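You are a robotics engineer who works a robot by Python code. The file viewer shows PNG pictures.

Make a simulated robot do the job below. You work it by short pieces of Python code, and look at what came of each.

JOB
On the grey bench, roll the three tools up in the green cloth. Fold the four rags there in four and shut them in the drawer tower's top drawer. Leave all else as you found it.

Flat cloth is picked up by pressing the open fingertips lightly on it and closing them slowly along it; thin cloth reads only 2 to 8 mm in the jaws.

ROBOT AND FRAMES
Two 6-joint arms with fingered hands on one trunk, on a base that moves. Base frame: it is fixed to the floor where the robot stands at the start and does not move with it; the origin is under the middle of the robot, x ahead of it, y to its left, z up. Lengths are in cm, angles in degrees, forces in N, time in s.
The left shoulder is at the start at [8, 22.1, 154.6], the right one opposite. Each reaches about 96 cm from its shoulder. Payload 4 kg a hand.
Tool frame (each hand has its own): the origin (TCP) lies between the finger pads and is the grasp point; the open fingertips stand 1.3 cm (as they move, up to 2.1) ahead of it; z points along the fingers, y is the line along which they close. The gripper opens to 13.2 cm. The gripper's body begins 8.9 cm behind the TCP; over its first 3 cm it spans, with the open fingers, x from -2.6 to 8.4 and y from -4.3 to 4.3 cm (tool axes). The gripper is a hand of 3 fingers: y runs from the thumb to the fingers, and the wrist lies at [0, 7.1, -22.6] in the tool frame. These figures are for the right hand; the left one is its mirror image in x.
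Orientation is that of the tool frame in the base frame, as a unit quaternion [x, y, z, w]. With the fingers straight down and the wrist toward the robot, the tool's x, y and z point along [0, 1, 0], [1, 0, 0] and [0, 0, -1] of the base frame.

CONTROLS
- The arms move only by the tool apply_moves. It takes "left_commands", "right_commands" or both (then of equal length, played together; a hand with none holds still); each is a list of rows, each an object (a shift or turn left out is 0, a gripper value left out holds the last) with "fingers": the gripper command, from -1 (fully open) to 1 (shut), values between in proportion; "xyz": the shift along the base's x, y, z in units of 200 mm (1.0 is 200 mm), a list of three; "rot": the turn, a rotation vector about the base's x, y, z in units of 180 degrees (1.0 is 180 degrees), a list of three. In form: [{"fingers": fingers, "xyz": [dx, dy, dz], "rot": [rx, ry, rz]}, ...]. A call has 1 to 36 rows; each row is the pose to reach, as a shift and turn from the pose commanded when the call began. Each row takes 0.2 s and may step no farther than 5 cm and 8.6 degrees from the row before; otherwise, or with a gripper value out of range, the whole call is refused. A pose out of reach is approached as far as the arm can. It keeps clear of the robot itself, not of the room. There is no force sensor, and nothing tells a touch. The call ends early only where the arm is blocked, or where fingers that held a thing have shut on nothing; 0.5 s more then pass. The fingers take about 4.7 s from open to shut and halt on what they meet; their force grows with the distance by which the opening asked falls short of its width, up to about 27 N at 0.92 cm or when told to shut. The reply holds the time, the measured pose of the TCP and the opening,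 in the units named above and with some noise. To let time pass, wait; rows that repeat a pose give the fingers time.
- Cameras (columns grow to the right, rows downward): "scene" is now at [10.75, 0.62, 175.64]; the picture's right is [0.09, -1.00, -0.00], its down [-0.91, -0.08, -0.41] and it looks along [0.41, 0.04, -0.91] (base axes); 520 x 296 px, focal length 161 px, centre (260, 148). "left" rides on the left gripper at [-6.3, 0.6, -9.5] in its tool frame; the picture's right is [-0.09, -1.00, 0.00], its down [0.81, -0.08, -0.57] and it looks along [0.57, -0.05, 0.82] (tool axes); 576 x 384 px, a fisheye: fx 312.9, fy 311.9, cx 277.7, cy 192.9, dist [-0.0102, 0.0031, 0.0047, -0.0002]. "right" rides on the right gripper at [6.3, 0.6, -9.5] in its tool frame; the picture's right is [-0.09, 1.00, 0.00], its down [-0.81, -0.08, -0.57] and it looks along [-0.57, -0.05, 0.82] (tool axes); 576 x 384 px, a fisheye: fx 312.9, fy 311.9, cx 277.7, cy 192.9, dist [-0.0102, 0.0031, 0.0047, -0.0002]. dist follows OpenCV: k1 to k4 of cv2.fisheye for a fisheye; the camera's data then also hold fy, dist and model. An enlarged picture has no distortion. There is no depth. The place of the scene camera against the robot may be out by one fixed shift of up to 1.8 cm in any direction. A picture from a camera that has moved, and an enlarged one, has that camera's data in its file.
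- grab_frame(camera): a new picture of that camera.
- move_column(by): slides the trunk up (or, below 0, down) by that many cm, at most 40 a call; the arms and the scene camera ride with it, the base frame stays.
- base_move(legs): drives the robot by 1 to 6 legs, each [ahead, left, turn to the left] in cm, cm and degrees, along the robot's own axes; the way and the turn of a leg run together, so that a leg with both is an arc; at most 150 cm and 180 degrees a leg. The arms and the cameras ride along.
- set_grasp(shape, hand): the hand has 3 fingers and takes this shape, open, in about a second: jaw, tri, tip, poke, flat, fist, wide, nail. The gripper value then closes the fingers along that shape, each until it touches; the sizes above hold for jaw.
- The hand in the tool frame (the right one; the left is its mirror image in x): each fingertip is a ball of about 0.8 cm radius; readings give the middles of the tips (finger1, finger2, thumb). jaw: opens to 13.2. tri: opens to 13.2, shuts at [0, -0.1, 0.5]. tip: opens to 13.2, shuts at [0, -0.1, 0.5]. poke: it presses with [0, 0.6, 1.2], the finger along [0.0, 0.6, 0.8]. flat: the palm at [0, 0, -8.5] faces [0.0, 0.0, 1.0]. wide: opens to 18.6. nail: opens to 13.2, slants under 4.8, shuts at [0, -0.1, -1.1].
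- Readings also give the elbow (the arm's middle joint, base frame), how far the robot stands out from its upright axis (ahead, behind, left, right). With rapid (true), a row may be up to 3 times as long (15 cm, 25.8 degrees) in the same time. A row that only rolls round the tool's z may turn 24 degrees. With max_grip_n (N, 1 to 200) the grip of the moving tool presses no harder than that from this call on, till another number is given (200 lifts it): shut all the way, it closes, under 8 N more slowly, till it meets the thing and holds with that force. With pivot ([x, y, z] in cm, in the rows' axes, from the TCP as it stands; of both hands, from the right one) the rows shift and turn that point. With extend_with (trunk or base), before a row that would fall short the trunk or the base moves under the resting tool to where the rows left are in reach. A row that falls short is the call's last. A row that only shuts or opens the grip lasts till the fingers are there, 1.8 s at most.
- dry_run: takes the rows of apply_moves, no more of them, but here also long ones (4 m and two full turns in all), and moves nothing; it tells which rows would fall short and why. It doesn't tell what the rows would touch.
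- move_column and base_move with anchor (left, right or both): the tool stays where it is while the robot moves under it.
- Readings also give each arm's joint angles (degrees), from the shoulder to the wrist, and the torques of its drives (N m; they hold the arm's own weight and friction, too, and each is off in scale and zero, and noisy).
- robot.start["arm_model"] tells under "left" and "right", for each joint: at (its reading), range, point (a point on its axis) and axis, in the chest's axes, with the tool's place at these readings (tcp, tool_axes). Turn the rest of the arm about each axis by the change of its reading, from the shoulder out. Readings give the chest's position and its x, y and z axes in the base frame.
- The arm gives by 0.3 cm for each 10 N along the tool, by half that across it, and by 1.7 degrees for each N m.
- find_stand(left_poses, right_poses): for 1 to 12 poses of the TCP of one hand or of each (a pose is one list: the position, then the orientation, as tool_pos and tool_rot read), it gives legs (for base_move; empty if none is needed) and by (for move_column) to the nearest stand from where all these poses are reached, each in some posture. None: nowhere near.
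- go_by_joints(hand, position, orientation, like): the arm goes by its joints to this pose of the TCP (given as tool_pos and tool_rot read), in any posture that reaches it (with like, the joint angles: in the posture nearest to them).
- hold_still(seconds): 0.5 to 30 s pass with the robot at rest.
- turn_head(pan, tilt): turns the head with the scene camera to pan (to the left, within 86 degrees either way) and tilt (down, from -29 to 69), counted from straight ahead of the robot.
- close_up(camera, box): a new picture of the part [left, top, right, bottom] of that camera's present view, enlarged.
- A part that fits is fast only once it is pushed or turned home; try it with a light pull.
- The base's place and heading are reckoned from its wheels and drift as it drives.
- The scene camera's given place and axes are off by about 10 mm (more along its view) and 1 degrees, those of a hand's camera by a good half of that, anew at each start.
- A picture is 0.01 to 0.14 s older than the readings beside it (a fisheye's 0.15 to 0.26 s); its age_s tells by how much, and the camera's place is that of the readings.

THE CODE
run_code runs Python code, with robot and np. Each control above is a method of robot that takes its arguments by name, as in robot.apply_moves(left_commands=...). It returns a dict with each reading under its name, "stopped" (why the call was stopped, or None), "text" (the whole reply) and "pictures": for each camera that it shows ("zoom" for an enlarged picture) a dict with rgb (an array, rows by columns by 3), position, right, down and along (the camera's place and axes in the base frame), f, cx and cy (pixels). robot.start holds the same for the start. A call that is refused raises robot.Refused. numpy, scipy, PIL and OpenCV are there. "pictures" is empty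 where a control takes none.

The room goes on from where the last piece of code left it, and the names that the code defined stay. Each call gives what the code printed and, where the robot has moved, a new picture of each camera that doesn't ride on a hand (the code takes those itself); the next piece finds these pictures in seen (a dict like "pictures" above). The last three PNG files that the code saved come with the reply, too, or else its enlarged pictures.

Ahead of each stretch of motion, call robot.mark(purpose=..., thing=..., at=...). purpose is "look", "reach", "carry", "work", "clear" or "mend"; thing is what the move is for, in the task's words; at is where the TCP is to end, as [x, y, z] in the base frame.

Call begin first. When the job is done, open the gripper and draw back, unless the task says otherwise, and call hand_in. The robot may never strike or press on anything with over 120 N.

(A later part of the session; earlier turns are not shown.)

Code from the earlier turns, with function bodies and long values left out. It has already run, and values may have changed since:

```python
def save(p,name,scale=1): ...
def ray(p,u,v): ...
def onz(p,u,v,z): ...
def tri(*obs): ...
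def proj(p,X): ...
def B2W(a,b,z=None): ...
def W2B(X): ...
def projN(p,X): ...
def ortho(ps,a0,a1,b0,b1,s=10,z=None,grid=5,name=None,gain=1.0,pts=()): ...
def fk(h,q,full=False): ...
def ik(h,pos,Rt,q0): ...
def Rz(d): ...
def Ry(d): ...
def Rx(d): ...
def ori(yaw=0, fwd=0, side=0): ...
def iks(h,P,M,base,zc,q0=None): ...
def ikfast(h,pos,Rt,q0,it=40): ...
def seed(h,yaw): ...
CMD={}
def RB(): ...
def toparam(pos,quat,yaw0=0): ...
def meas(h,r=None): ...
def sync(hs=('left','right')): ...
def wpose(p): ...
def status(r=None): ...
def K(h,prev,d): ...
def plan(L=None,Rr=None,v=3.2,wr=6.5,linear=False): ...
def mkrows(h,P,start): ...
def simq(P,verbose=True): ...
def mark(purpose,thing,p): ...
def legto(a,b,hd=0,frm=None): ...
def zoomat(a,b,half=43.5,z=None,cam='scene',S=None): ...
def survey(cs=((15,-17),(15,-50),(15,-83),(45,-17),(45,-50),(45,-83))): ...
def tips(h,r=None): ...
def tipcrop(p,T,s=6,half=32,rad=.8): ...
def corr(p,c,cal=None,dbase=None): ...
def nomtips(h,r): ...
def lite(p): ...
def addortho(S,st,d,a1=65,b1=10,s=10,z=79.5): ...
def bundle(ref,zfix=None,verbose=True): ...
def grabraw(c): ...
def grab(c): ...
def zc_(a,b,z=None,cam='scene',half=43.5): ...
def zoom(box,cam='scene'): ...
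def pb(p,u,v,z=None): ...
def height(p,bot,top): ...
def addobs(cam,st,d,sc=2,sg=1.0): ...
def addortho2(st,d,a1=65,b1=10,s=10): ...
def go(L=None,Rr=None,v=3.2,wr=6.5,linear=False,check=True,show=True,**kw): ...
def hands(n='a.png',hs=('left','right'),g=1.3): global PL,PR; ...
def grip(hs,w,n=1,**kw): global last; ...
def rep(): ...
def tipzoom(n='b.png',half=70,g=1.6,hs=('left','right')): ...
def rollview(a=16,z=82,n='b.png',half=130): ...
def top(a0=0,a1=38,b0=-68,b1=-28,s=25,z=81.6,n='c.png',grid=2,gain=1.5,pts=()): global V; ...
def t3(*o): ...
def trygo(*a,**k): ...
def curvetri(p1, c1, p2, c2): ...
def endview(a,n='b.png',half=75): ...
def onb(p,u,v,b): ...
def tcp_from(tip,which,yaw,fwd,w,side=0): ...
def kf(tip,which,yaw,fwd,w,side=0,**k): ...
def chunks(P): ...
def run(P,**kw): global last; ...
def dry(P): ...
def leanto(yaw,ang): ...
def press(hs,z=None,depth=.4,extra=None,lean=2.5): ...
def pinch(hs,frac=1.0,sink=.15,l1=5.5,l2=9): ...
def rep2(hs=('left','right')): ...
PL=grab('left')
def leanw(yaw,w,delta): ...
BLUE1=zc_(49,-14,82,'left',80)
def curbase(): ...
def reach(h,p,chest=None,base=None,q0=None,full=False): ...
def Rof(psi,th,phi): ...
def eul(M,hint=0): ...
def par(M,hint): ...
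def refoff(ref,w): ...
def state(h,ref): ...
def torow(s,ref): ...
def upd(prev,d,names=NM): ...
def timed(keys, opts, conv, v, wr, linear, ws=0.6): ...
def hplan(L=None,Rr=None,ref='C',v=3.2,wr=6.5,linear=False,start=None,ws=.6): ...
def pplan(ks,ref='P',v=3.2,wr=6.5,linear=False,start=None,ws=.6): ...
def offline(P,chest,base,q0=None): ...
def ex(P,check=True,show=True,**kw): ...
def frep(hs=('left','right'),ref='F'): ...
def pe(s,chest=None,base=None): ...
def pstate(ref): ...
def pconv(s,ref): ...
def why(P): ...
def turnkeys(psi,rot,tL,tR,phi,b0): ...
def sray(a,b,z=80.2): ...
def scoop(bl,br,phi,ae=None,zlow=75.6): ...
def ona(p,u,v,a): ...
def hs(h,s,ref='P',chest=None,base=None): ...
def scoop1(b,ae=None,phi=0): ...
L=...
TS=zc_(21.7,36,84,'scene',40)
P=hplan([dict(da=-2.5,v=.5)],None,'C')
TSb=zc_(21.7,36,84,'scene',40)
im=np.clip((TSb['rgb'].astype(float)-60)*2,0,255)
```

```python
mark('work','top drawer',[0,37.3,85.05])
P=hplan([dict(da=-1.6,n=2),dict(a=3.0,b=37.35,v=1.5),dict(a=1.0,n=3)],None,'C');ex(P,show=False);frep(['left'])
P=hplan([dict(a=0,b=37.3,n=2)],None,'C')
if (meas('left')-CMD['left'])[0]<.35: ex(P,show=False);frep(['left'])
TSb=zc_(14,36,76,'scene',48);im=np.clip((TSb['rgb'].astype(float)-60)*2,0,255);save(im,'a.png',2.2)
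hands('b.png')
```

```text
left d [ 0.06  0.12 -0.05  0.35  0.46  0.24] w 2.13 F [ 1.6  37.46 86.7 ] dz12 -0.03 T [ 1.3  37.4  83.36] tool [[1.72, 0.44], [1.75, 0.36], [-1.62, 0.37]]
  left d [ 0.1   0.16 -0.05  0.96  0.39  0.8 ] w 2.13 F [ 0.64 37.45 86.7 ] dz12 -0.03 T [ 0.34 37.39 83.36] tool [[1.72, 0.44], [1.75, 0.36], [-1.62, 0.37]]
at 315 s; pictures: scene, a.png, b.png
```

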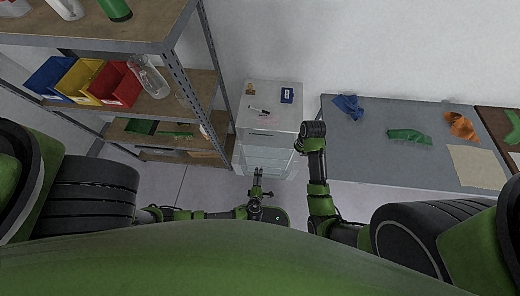

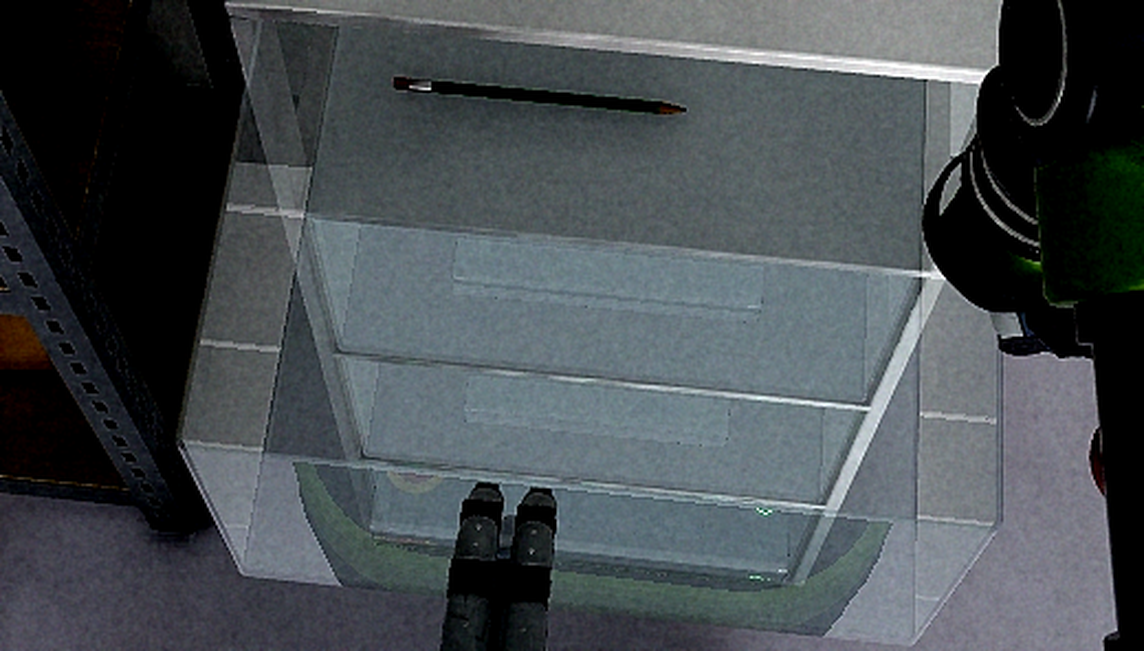

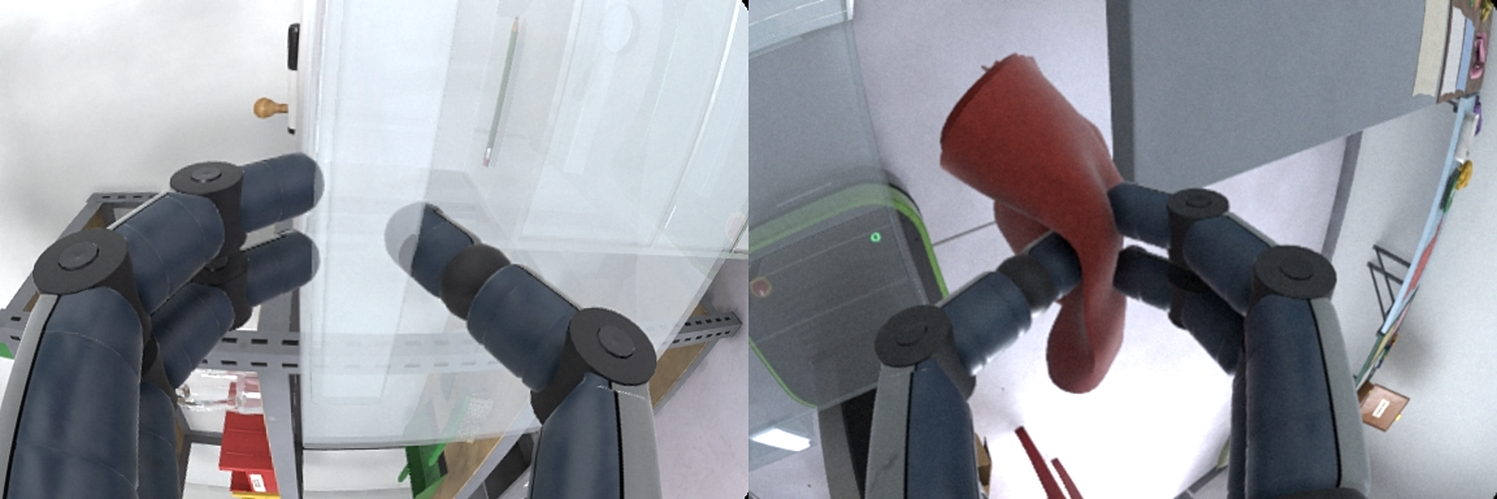

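```python
for nm,(u,v) in (('FL',(181,441)),('FR',(1000,521)),('BL rim',(246,82)),('R rim',(1002,360))): print(nm,pb(TSb,u/2.2,v/2.2,86.5))
for nm,(u,v) in (('FL bot',(245,574)),('FR bot',(914,644))): print(nm,ona(TSb,u/2.2,v/2.2,1.9))
print('pencil',t3((TSb,395/2.2,83/2.2),(PL,486/1.3,165/1.3)),t3((TSb,686/2.2,110/2.2),(PL,517/1.3,17/1.3)))
print('floor L',[pb(TSb,u/2.2,v/2.2,66).round(1) for u,v in [(337,25),(305,215),(262,450)]],'floor R',[pb(TSb,u/2.2,v/2.2,66).round(1) for u,v in [(924,85),(918,450)]])
```

```text
FL [ 2.17 52.36 86.5 ]
FR [ 2.35 16.52 86.5 ]
BL rim [20.5 52.6 86.5]
R rim [ 9.89 16.46 86.5 ]
FL bot [ 1.9  52.22 66.24]
FR bot [ 1.9 16.6 66.4]
pencil (array([32.47, 48.25, 66.85]), [0.04, 0.04]) (array([32.38, 30.81, 66.97]), [0.04, 0.04])
floor L [array([36.6, 52.5, 66. ]), array([23.6, 52.4, 66. ]), array([ 9. , 52.5, 66. ])] floor R [array([36.2, 16.7, 66. ]), array([12.9, 16.5, 66. ])]
at 315 s; pictures: none, as the robot has not moved
```

```python
print(state('right','P'),state('left','C'))
for z in (99,92,85):
    print(z,[(psi,th,hs('right',(11.5,22,z,psi,th,0,0))) for psi,th in ((-90,15),(-90,34),(-90,55),(-60,50),(-45,60))])
print([hs('right',(11.5,30.5,68.6,-90,th,0,0)) for th in (25,35)])
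```

```text
[  8.75  11.01  92.06 -87.07  34.12  -0.16   0.  ] [ 0.   37.3  85.05  0.   85.    0.    1.2 ]
99 [(-90, 15, [-12, 6, 116, 27, -114, 116]), (-90, 34, 'x1.2 [-23, 9, 111, 6, -115, 117]'), (-90, 55, 'x2.4 [-32, 12, 99, -14, -115, 117]'), (-60, 50, 'x0.7 [-33, 2, 114, -11, -115, 89]'), (-45, 60, [-38, -5, 117, -21, -108, 77])]
92 [(-90, 15, [-12, 2, 108, 25, -103, 110]), (-90, 34, [-23, 5, 102, 6, -105, 115]), (-90, 55, [-32, 10, 90, -13, -108, 120]), (-60, 50, [-33, -1, 105, -10, -105, 91]), (-45, 60, [-38, -7, 107, -20, -97, 81])]
85 [(-90, 15, [-12, 1, 98, 24, -93, 105]), (-90, 34, [-23, 4, 92, 6, -94, 114]), (-90, 55, [-32, 11, 77, -13, -96, 122]), (-60, 50, [-33, -1, 94, -10, -93, 93]), (-45, 60, [-38, -7, 95, -20, -86, 85])]
[[-29, 15, 50, 15, -59, 112], [-33, 22, 38, 5, -58, 121]]
at 315 s; pictures: none, as the robot has not moved
```

```python
L=[dict(w=5,n=4),dict(a=-3,b=38.5,w=5.4),dict(a=-2.5,b=46,z=92,th=72,w=5),dict(a=2,b=55,z=96,th=62,w=4),{}]
Rr=[dict(a=9.5,b=12,z=96,th=26),dict(a=10.3,b=14,z=98.4,th=18,psi=-89),dict(a=11.5,b=20.5,z=98.2,th=15,psi=-90),dict(b=21.6,z=90,th=24),dict(b=21.4,z=80,th=30,v=2.2)]
P=hplan(L,Rr,'P',v=2.8);
P['left']=hplan(L,Rr,'P',v=2.8)['left']
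print(len(P['left']),why(P));print(P['left'][:8].round(2))
```

```text
22 right hand would fall short: row 8, 9, 10 (row 8: joint 5 at its end (1 is at the shoulder); short by 1.8 cm and 4.0 degrees; another posture of the a
[[ 0.   37.3  85.05  0.   85.   -0.    1.97]
 [ 0.   37.3  85.05  0.   85.   -0.    2.67]
 [ 0.   37.3  85.05  0.   85.   -0.    3.29]
 [ 0.   37.3  85.05  0.   85.   -0.    3.84]
 [ 0.   37.3  85.05  0.   85.   -0.    4.3 ]
 [ 0.   37.3  85.05  0.   85.   -0.    4.69]
 [ 0.   37.3  85.05  0.   85.   -0.    5.  ]
 [-1.72 37.69 85.05  0.   85.   -0.    5.27]]
at 315 s; pictures: scene
```

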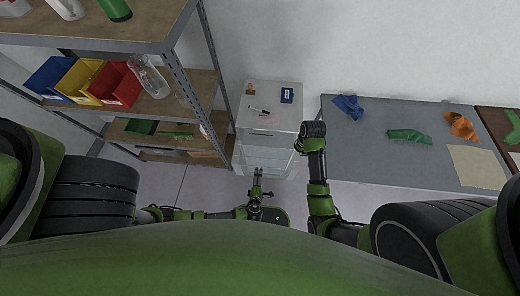

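```python
Rr=[dict(a=9.5,b=12,z=96,th=28,phi=8),dict(a=10.3,b=14,z=98.4,th=22,psi=-89,phi=15),dict(a=11.5,b=20.5,z=98.2,th=20,psi=-90,phi=12),dict(b=21.6,z=90,th=25,phi=2),dict(b=21.4,z=80,th=30,phi=0,v=2.2)]
P=hplan(L,Rr,'P',v=2.8);print(len(P['left']),why(P))
mark('carry','rags',[11.5,21.4,80]);ex(P,show=False);frep(['right'])
hands('b.png')
TSb=zc_(12,28,72,'scene',36);im=np.clip((TSb['rgb'].astype(float)-30)*1.7,0,255);save(im,'a.png',2.0)
```

```text
22 OK
  right d [-0.05  0.04 -0.03  0.03  0.03 -0.16] w 0.92 F [11.45 20.74 80.52] dz12 -0.05 T [11.5  22.2  79.84] tool [[0.87, 0.35], [0.88, 0.3], [-0.72, 0.18]]
at 320 s; pictures: scene, b.png, a.png
```

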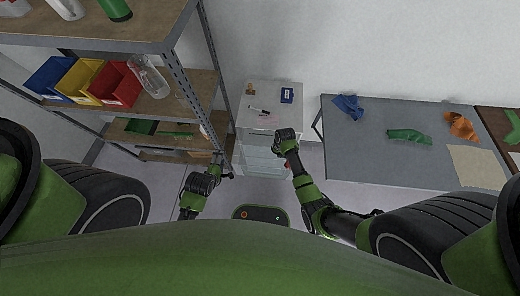

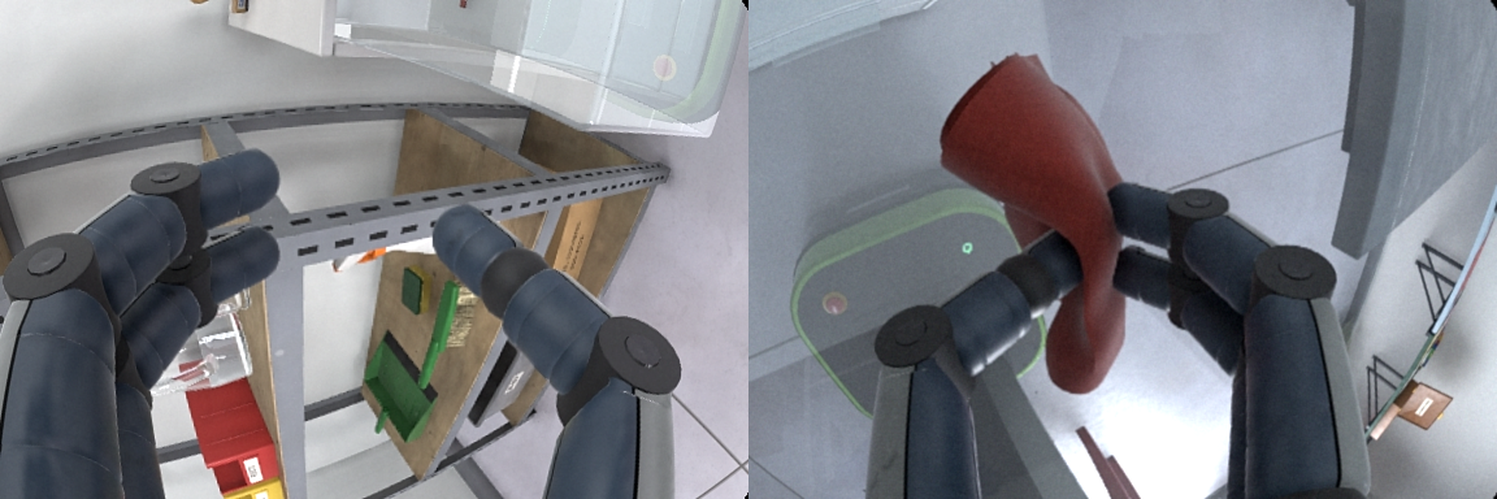

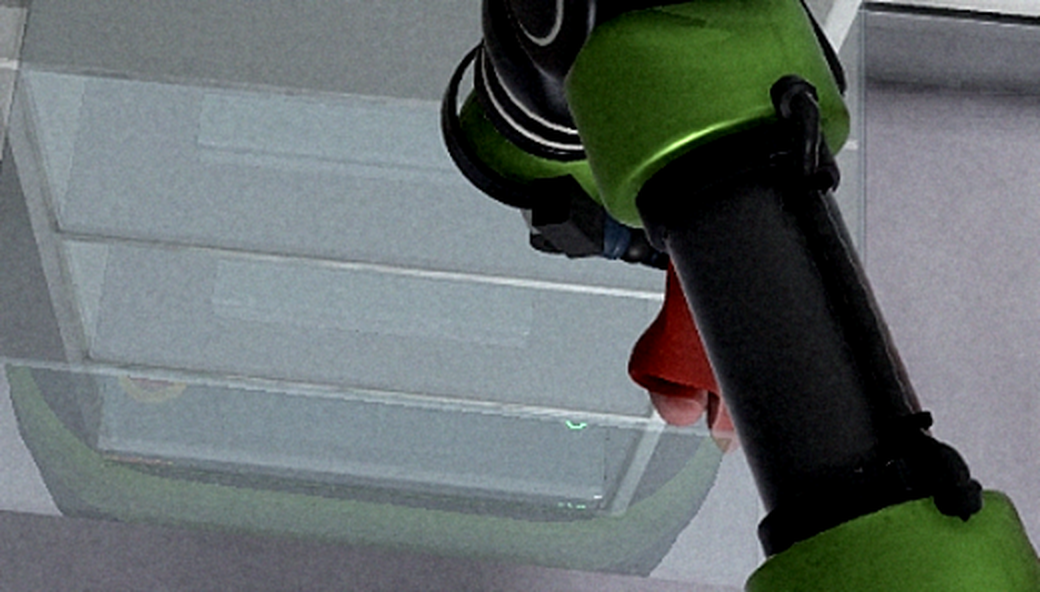

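```python
Rr=[dict(b=21.8,z=78.2),dict(b=24.4,z=76.2),dict(b=30.3,z=70.4,th=33),dict(b=32.3,z=68.6,th=35)]
P=hplan(None,Rr,'P',v=1.4);print(len(P['right']),why(P))
mark('carry','rags',[11.5,32.3,68.6]);ex(P,show=False);frep(['right'])
hands('b.png',hs=('right',))
TSb=zc_(12,28,68,'scene',30);im=np.clip((TSb['rgb'].astype(float)-10)*1.5,0,255);save(im,'a.png',2.0)
```

```text
13 OK
  right d [-0.09 -0.   -0.05  0.03 -0.03 -0.21] w 0.92 F [11.41 31.65 69.16] dz12 -0.05 T [11.46 33.04 68.36] tool [[0.87, 0.35], [0.88, 0.3], [-0.72, 0.18]]
at 323 s; pictures: scene, b.png, a.png
```

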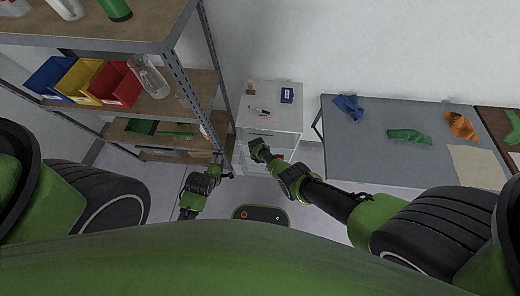

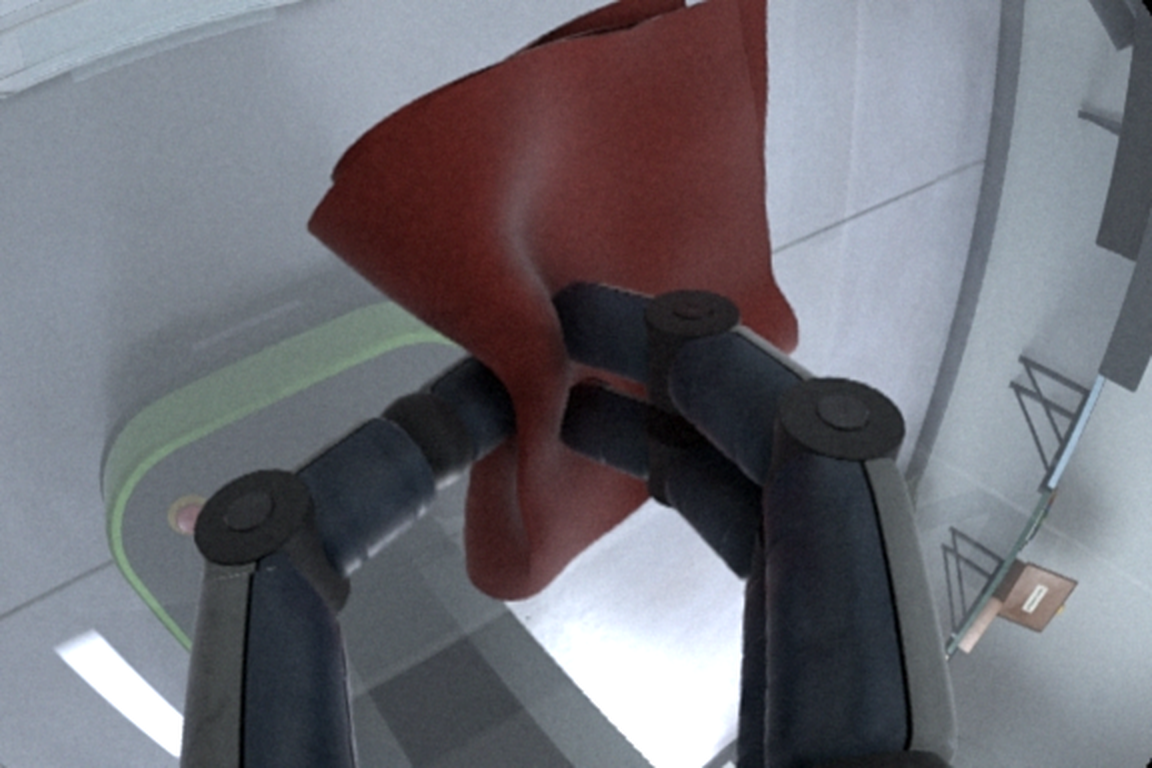

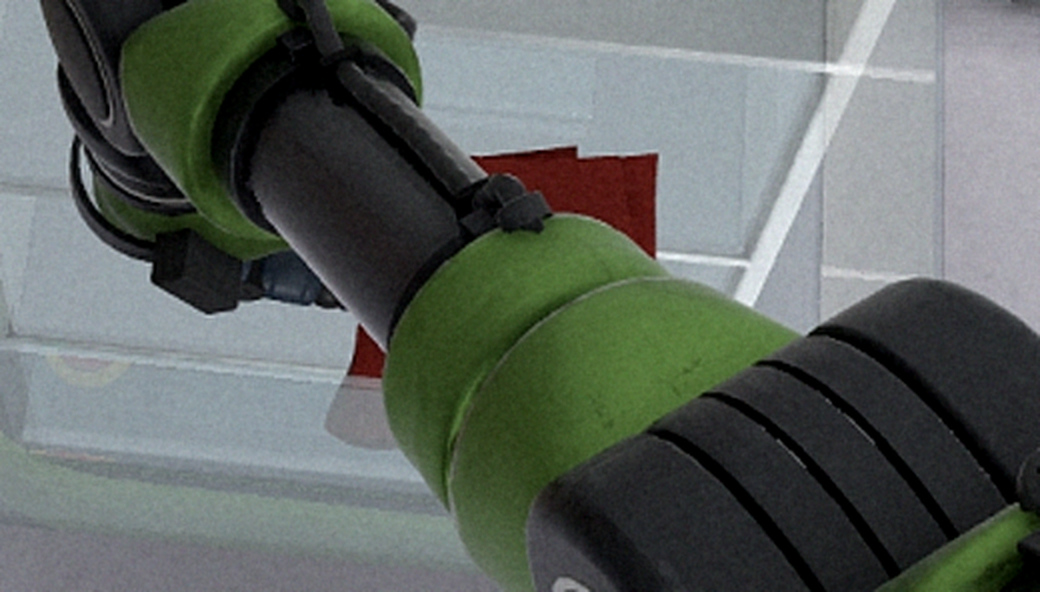

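```python
print(state('right','T'))
Rr=[dict(z=67.85,w=3.0,n=5),dict(db=3.2,z=67.75,w=3.4,v=1.0),dict(db=.5,z=73,th=30),dict(a=10,b=31,z=84,th=32,psi=-75),dict(a=7,b=24,z=91.5,th=48,psi=-40)]
P=hplan(None,Rr,'T',v=3.2);print(len(P['right']),why(P))
mark('clear','rags',[8,22,93]);ex(P,show=False,max_grip_n=200)
last=robot.move_column(by=7);sync();status()
TSb=zc_(12,30,68,'scene',26);im=np.clip((TSb['rgb'].astype(float)-10)*1.5,0,255);save(im,'a.png',2.0)
hands('b.png')
```

```text
[ 11.5   33.07  68.12 -90.    35.    -0.     0.  ]
21 OK
left at [  1.6   54.97 103.14  -0.15  62.05  -0.34] cmd [  1.6   54.97 103.14  -0.15  62.05  -0.34] w 3.97 q [-9, -43, 136, -3, -71, 9]
right at [  8.    23.04 100.52 -51.56  34.61 -35.45] cmd [  8.    23.04 100.52 -51.56  34.61 -35.45] w 3.25 q [-36, -10, 118, -8, -105, 74]
t 330.2 base [-34.09  34.51] 0.3 chest z 152.07 stopped None
at 330 s; pictures: scene, a.png, b.png
```

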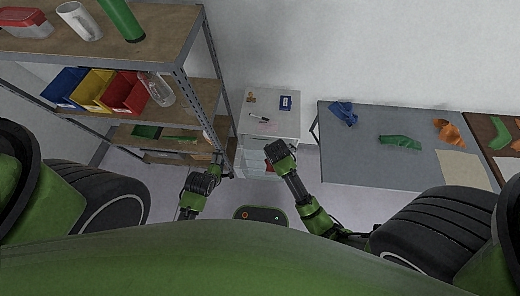

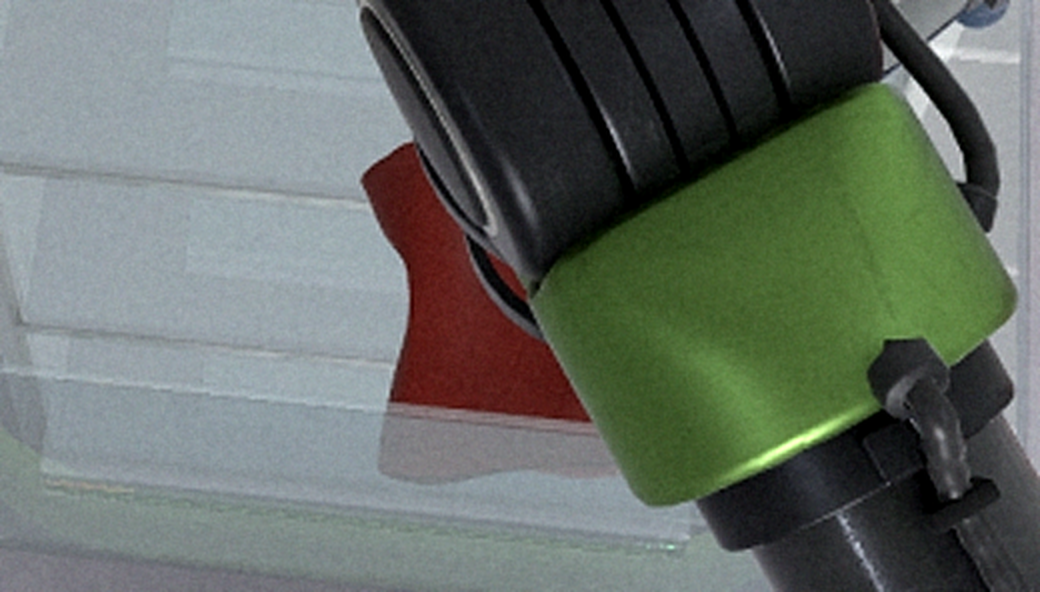

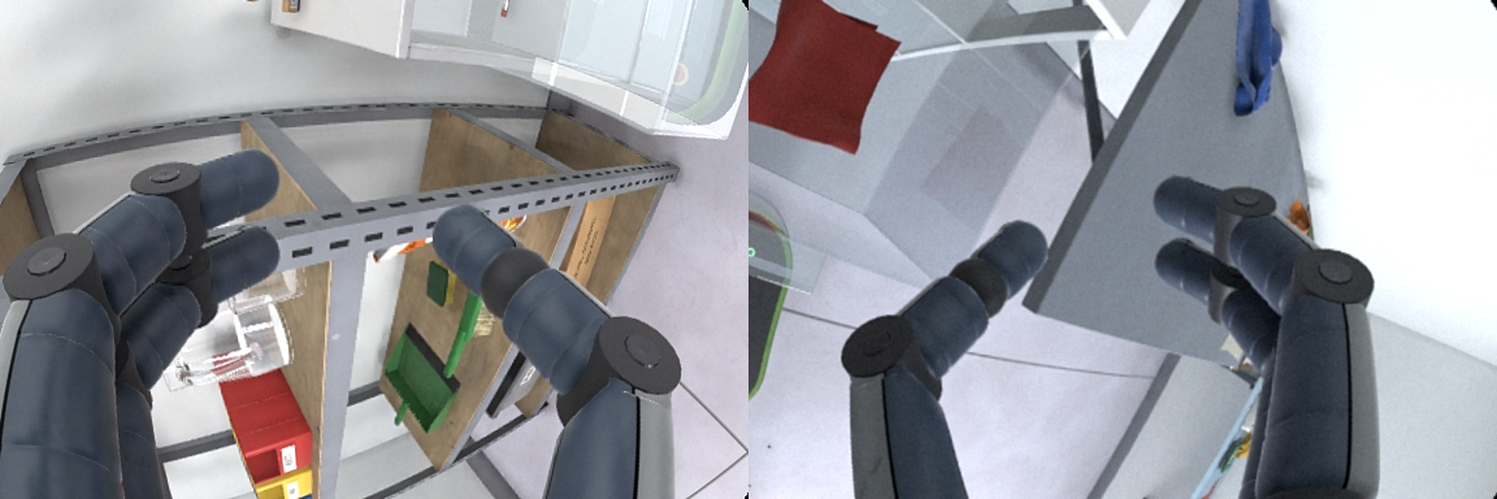

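```python
mark('reach','rags',[13,-25,100])
last=robot.base_move(legs=[legto(-29.5,-14)]);sync();status()
top(-4,64,-44,12,s=14,z=80.1,n='a.png',grid=5)
BS=zc_(47,-17,82,'scene',15);save(np.clip(BS['rgb']*1.6,0,255),'b.png',2.2)
```

```text
left at [  6.42   7.38 103.14  -0.75  62.09  -0.88] cmd [  6.42   7.38 103.14  -0.75  62.09  -0.88] w 3.97 q [-9, -43, 136, -3, -71, 9]
right at [ 12.71 -24.63 100.63 -51.9   34.45 -35.8 ] cmd [ 12.71 -24.63 100.63 -51.9   34.45 -35.8 ] w 3.25 q [-36, -10, 118, -8, -105, 74]
t 333.4 base [-29.37 -12.96] 0.3 chest z 152.05 stopped None
at 333 s; pictures: scene, a.png, b.png
```

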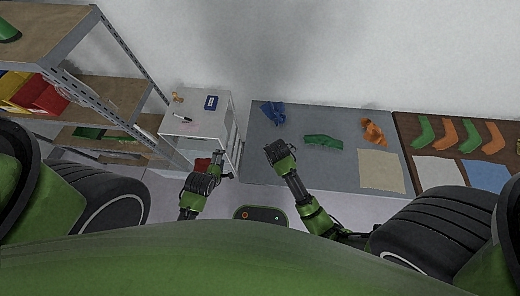

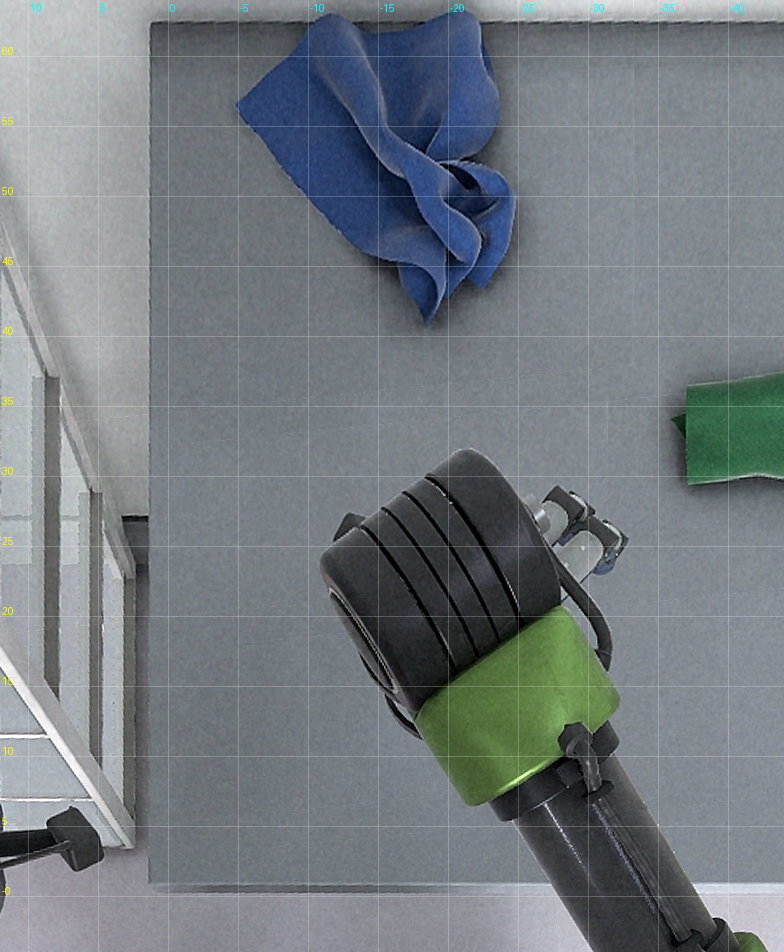

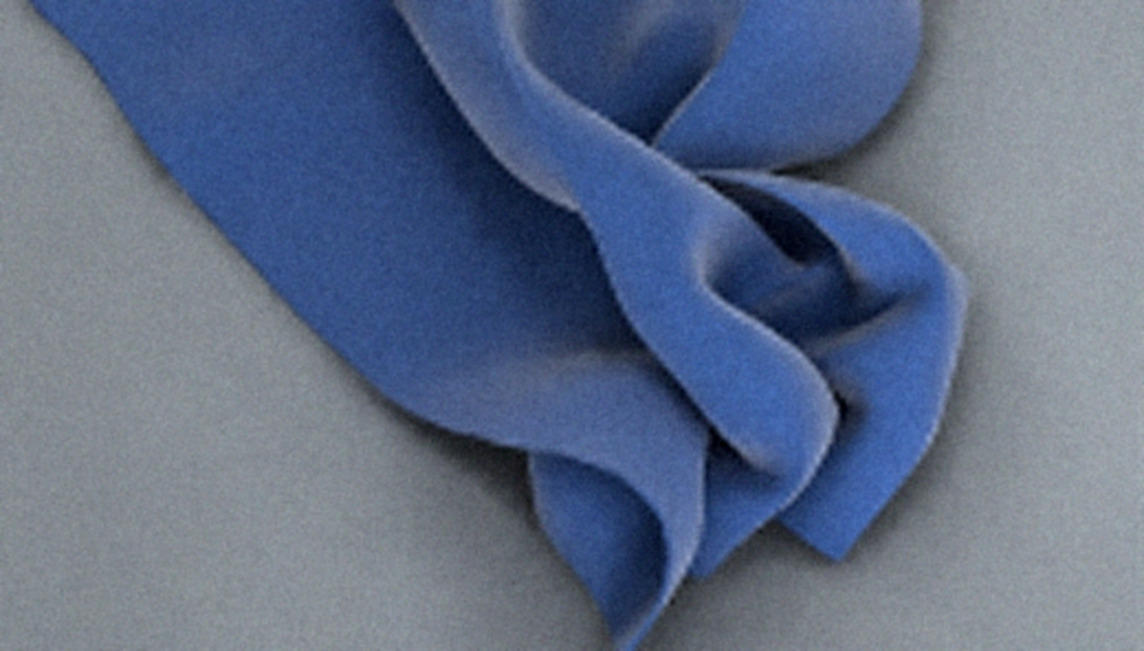

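```python
for ch in (152,149,147,145): print(ch,hs('right',(42.6,-18.8,81.3,-90,0,35,2),chest=ch),hs('right',(42.6,-18.8,81.3,-90,0,25,2),chest=ch))
Rr=[dict(a=26,b=-21,z=97,psi=-70,th=20,phi=30,w=2.6),dict(a=37,b=-18.6,z=94,psi=-90,th=0,phi=36,w=2.2)]
L=[dict(a=10,b=2,z=102,th=60),dict(a=14,b=-1,z=100,th=55,w=3)]
P=hplan(L,Rr,'P',v=4);print(len(P['right']),why(P))
mark('reach','rags',[37,-18.6,88]);ex(P,show=False)
last=robot.move_column(by=-6);sync();status()
hands('b.png',hs=('right',))
BR=zc_(43.5,-18.5,82,'right',60);save(np.clip(BR['rgb']*1.4,0,255),'a.png',1.8)
```

```text
152 x1.7 [-10, 35, 20, 69, -35, 35] x3.0 [-9, 35, 27, 52, -44, 58]
149 [-10, 32, 30, 62, -39, 45] x0.4 [-9, 44, 12, 60, -42, 48]
147 [-10, 28, 41, 55, -43, 54] [-9, 36, 30, 51, -48, 61]
145 [-10, 26, 48, 51, -46, 60] [-9, 33, 40, 47, -53, 67]
12 OK
left at [13.76 -1.21 94.35 -0.63 54.98 -0.87] cmd [13.76 -1.21 94.35 -0.63 54.98 -0.87] w 3.01 q [-26, -23, 125, -6, -88, 25]
right at [ 36.81 -18.62  88.36 -89.89  36.11   0.11] cmd [ 36.81 -18.62  88.36 -89.89  36.11   0.11] w 2.48 q [-12, 12, 79, 41, -55, 75]
t 338.5 base [-29.35 -12.99] 0.3 chest z 146.05 stopped None
at 338 s; pictures: scene, b.png, a.png
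```

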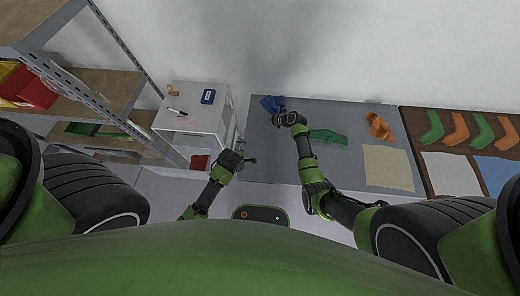

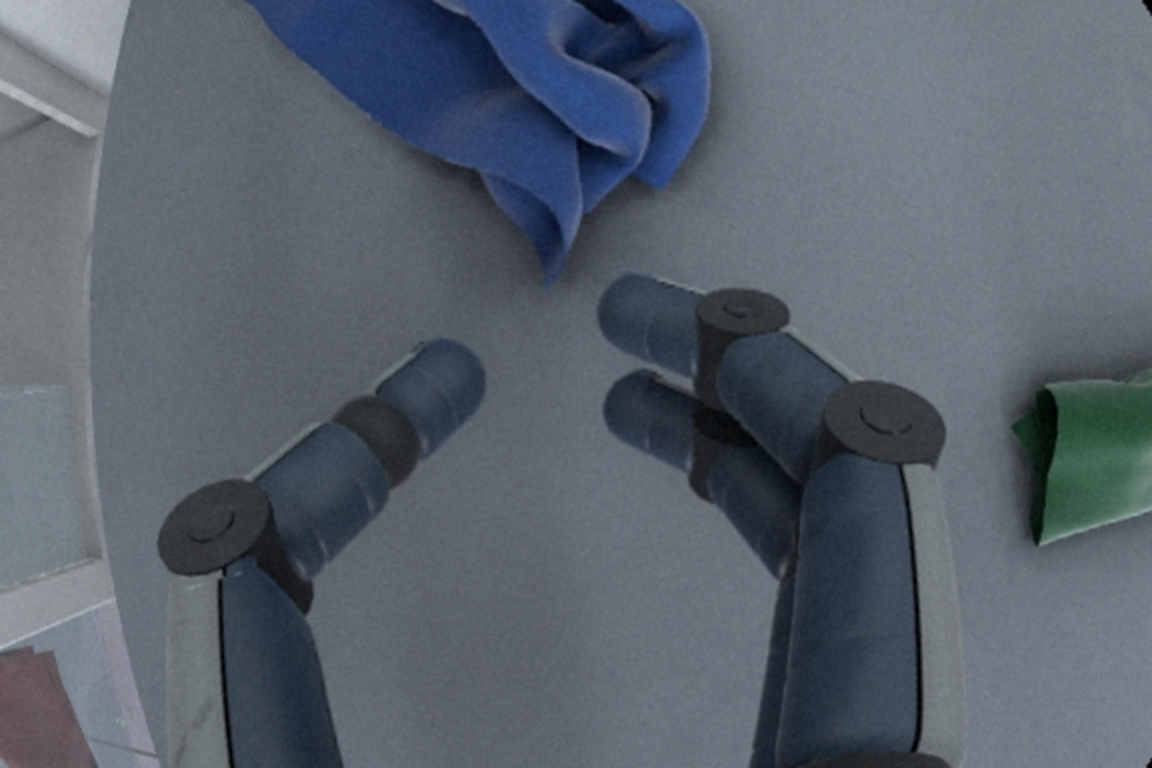

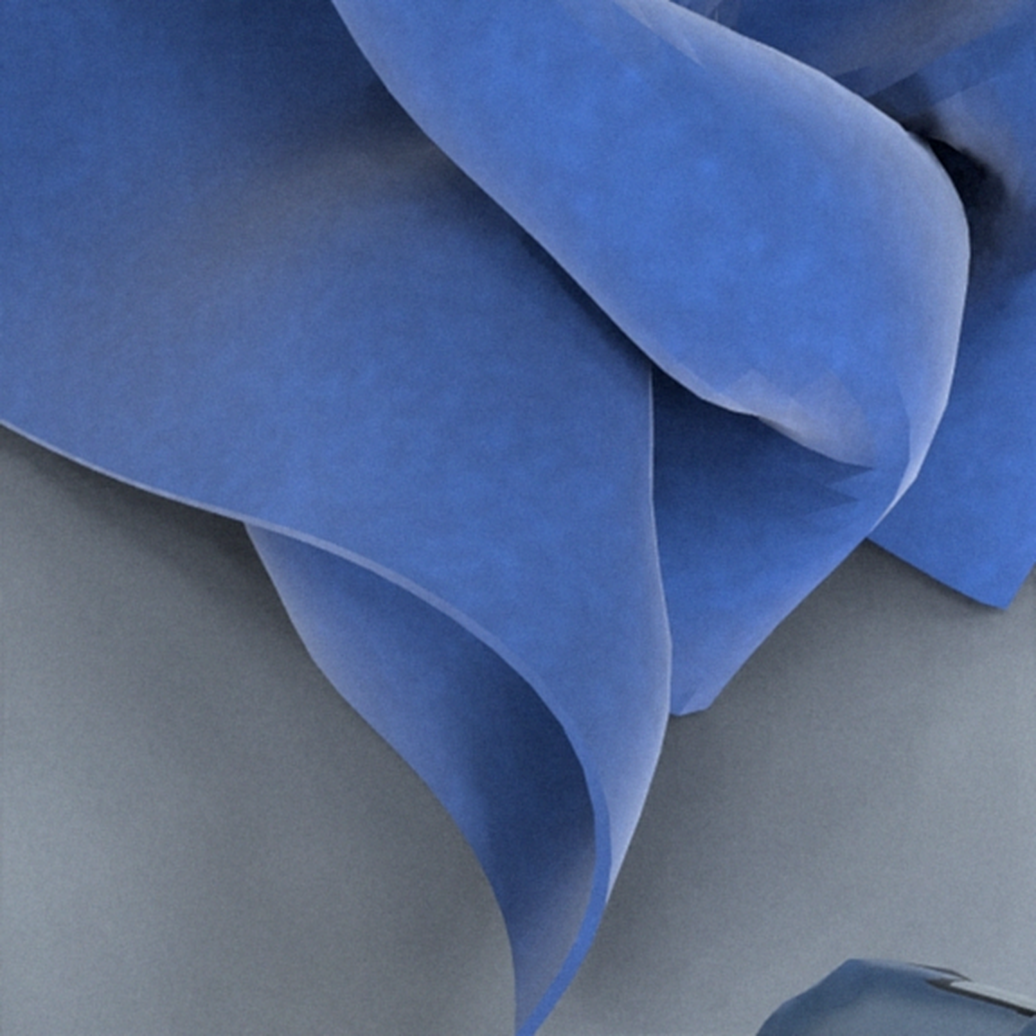

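```python
BR2=zc_(42.5,-18.5,82,'right',50);save(np.clip(BR2['rgb']*1.4,0,255),'a.png',1.5)
BL=zc_(43,-18.5,82,'left',30);save(np.clip(BL['rgb']*1.2,0,255),'b.png',1.5)
print(W2B(BL['position']),W2B(BR['position']))
```

```text
[ 6.9  -6.79 99.72] [ 36.53 -19.15 100.58]
at 338 s; pictures: a.png, b.png
```

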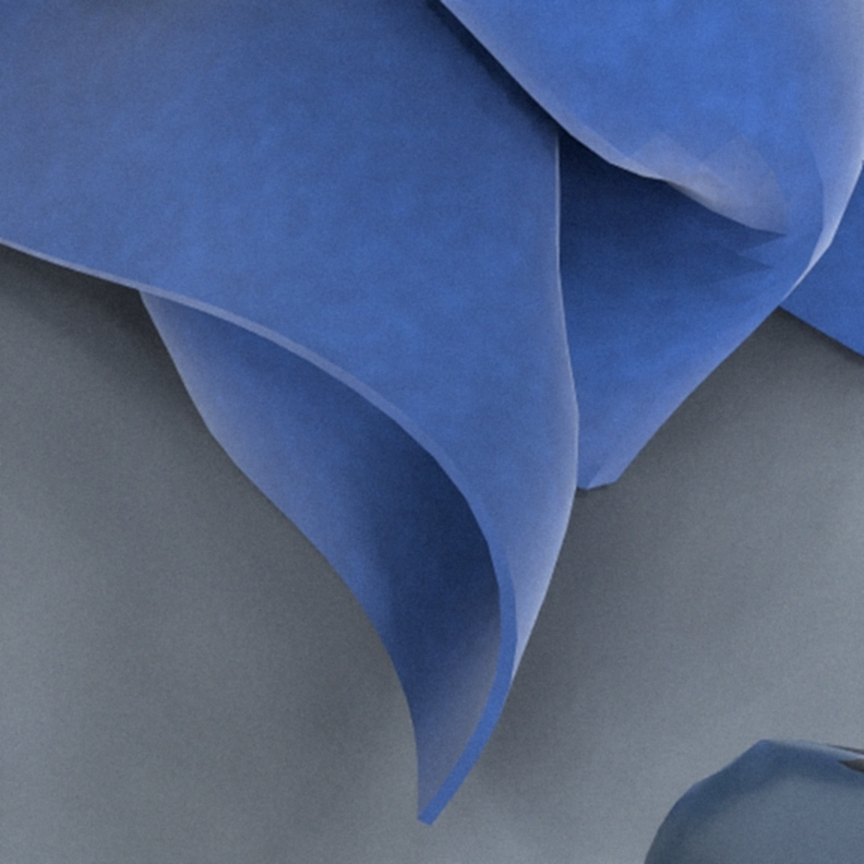

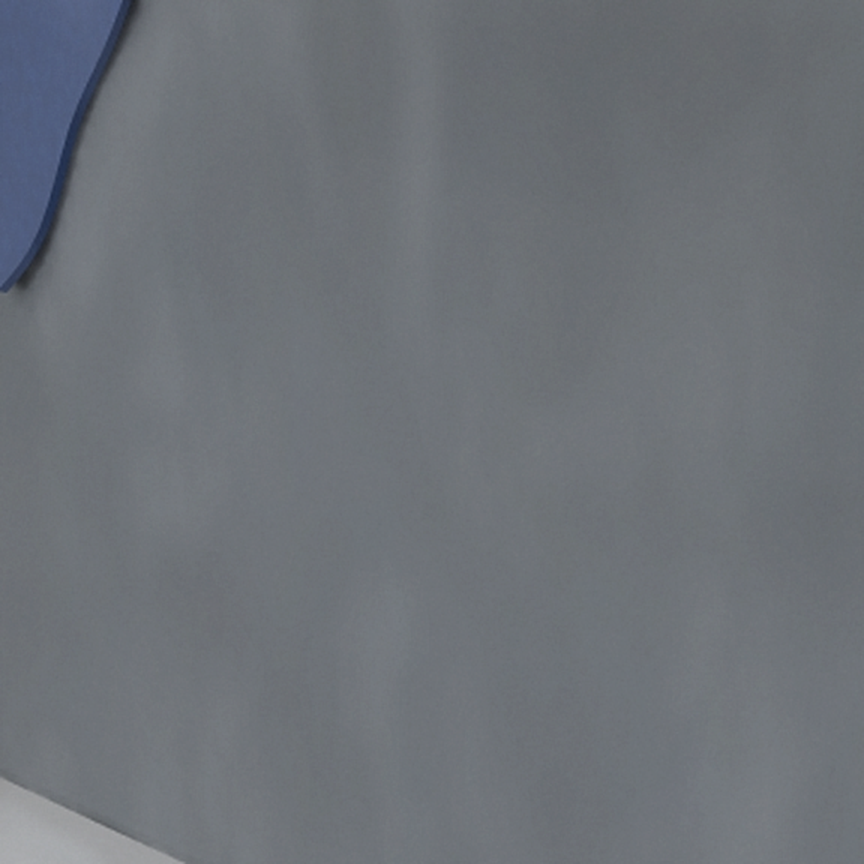

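```python
A1=pb(BLUE1,363/1.7,715/1.7,80.25);D1=pb(BLUE1,972/1.7,436/1.7,80.25);D2=pb(BR,1003/1.8,607/1.8,80.25);print(A1,D1,D2, pb(BS,838/2.2,560/2.2,80.25))
off=D2-D1;B1=dict(BLUE1);B1['position']=np.array(BLUE1['position'])+np.r_[(B2W(off[0],off[1])-B2W(0,0))[:2],0]
print('tip',t3((B1,946/1.7,700/1.7),(BR2,425/1.5,823/1.5)))
c1=np.array([(10,245),(140,287),(300,350),(420,430),(490,540),(507,630),(480,740)])/1.5
c2=np.array([(600,712),(690,700),(730,682),(765,640),(790,615),(830,605),(870,612),(905,635),(930,670),(946,700)])/1.7
print(curvetri(BR2,c1,B1,c2).round(2))
print('fold2 tip',[pb(BR2,597/1.5,487/1.5,z).round(2) for z in (80.2,81)],[pb(BS,703/2.2,577/2.2,z).round(2) for z in (80.2,81)])
print('inner fold',curvetri(BR2,np.array([(215,440),(330,570),(400,690)])/1.5,B1,np.array([(765,640),(800,655),(850,663),(900,662),(925,675),(946,700)])/1.7).round(2))
```

```text
[55.83 -4.2  80.25] [ 42.55 -22.09  80.25] [ 43.28 -22.36  80.25] [ 43.27 -22.53  80.25]
tip (array([ 39.88, -18.19,  81.15]), [0.01, 0.01])
[[ 51.74 -11.92  64.21   0.  ]
 [ 43.78 -16.45  82.28   0.  ]
 [ 42.96 -17.65  82.98   0.  ]
 [ 42.35 -18.43  82.84   0.01]
 [ 40.74 -18.92  85.68   0.  ]
 [ 39.9  -18.99  86.88   0.  ]
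 [ 39.06 -18.83  88.13   0.01]]
fold2 tip [array([ 42.64, -19.73,  80.2 ]), array([ 42.4 , -19.71,  81.  ])] [array([ 42.64, -19.94,  80.2 ]), array([ 42.1 , -19.88,  81.  ])]
inner fold [[ 43.23 -16.69  80.41   0.  ]
 [ 41.5  -17.71  82.58   0.  ]
 [ 41.03 -18.04  80.66   0.  ]]
at 338 s; pictures: none, as the robot has not moved
```

```python
Rr=[dict(a=39.6,b=-18.7,z=83.6,phi=30,w=2.4),dict(a=41.9,b=-18.75,z=81.55,phi=28,v=.9),dict(w=1.2,n=3),dict(w=0,n=5)]
P=hplan(None,Rr,'P',v=2);print(len(P['right']),why(P))
mark('reach','rags',[41.9,-18.75,81.6]);ex(P,show=False);frep(['right'])
hands('b.png',hs=('right',))
BR2=zc_(42,-18.7,81.6,'right',60);save(np.clip(BR2['rgb']*1.4,0,255),'a.png',1.5)
```

```text
15 OK
  right d [-0.04 -0.05 -0.02 -0.07 -0.03 -0.2 ] w 0.33 F [ 41.82 -19.4   81.63] dz12 1.02 T [ 41.77 -18.21  81.69] tool [[0.63, 0.39], [0.55, 0.3], [-0.6, 0.26]]
at 343 s; pictures: scene, b.png, a.png
```

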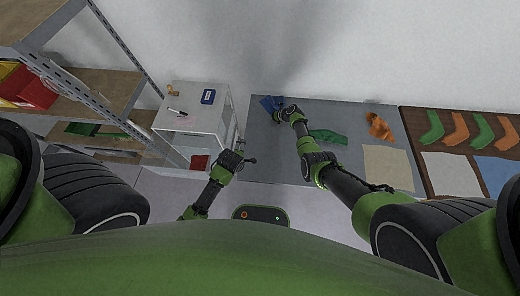

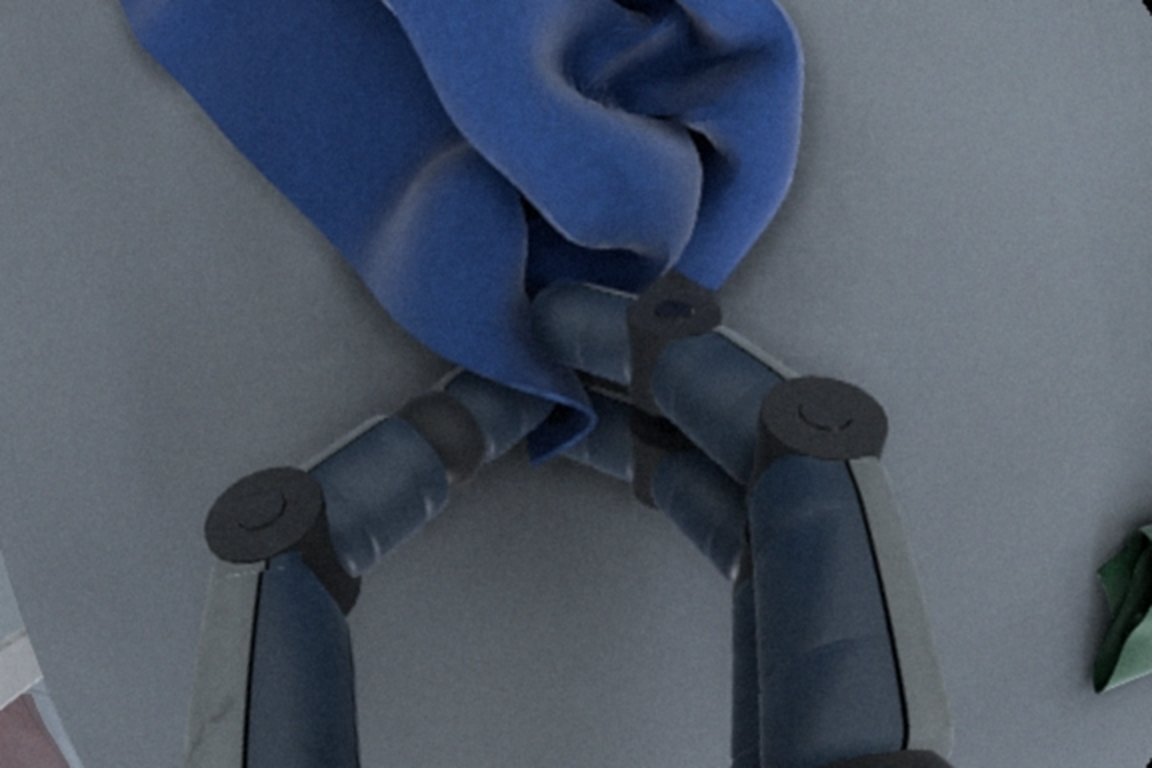

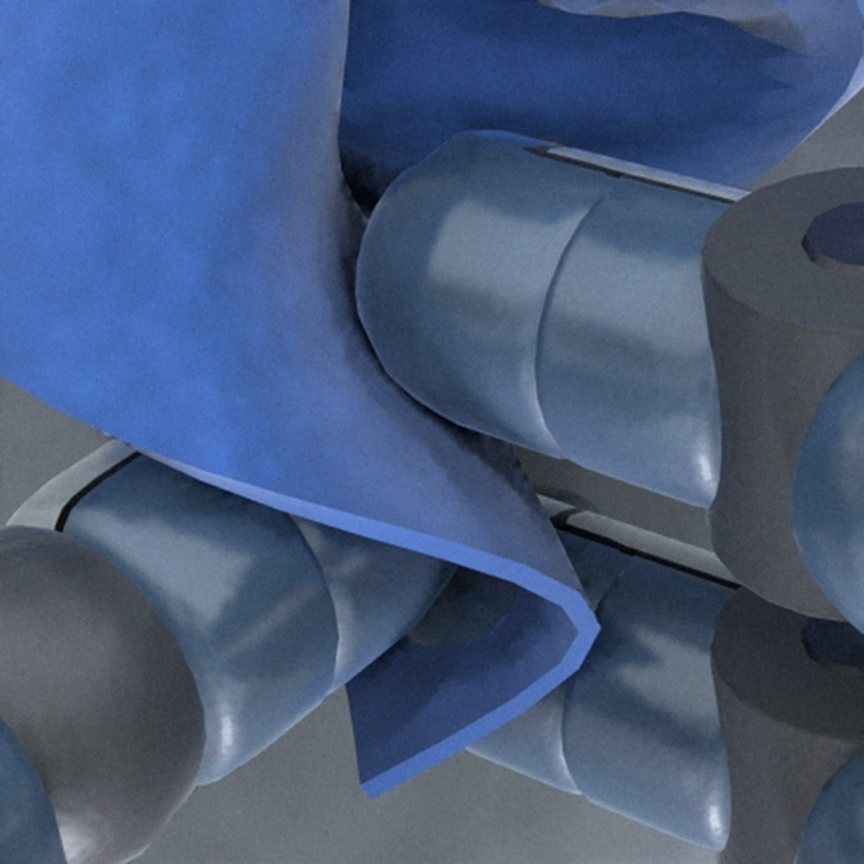

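```python
Rr=[dict(a=39.5,b=-19.5,z=83.2,th=8,phi=24),dict(a=26,b=-21.5,z=83.5,th=28,phi=10,psi=-75),dict(a=14,b=-24,z=83.5,th=36,phi=2,psi=-62),dict(a=7,b=-27.5,z=83.5,th=42,phi=0,psi=-50)]
P=hplan(None,Rr,'P',v=2.2);print(len(P['right']),why(P))
mark('work','rags',[7,-27.5,83.5]);ex(P,show=False);frep(['right'])
top(-4,44,-44,4,s=19,z=80.2,n='a.png',grid=2)
hands('b.png')
```

```text
19 OK
  right d [-0.05 -0.08  0.04 -0.4   0.02  0.06] w 0.06 F [  7.09 -27.81  83.94] dz12 0.06 T [  6.59 -27.19  83.5 ] tool [[0.52, 0.34], [0.42, 0.31], [-0.42, 0.12]]
at 347 s; pictures: scene, a.png, b.png
```

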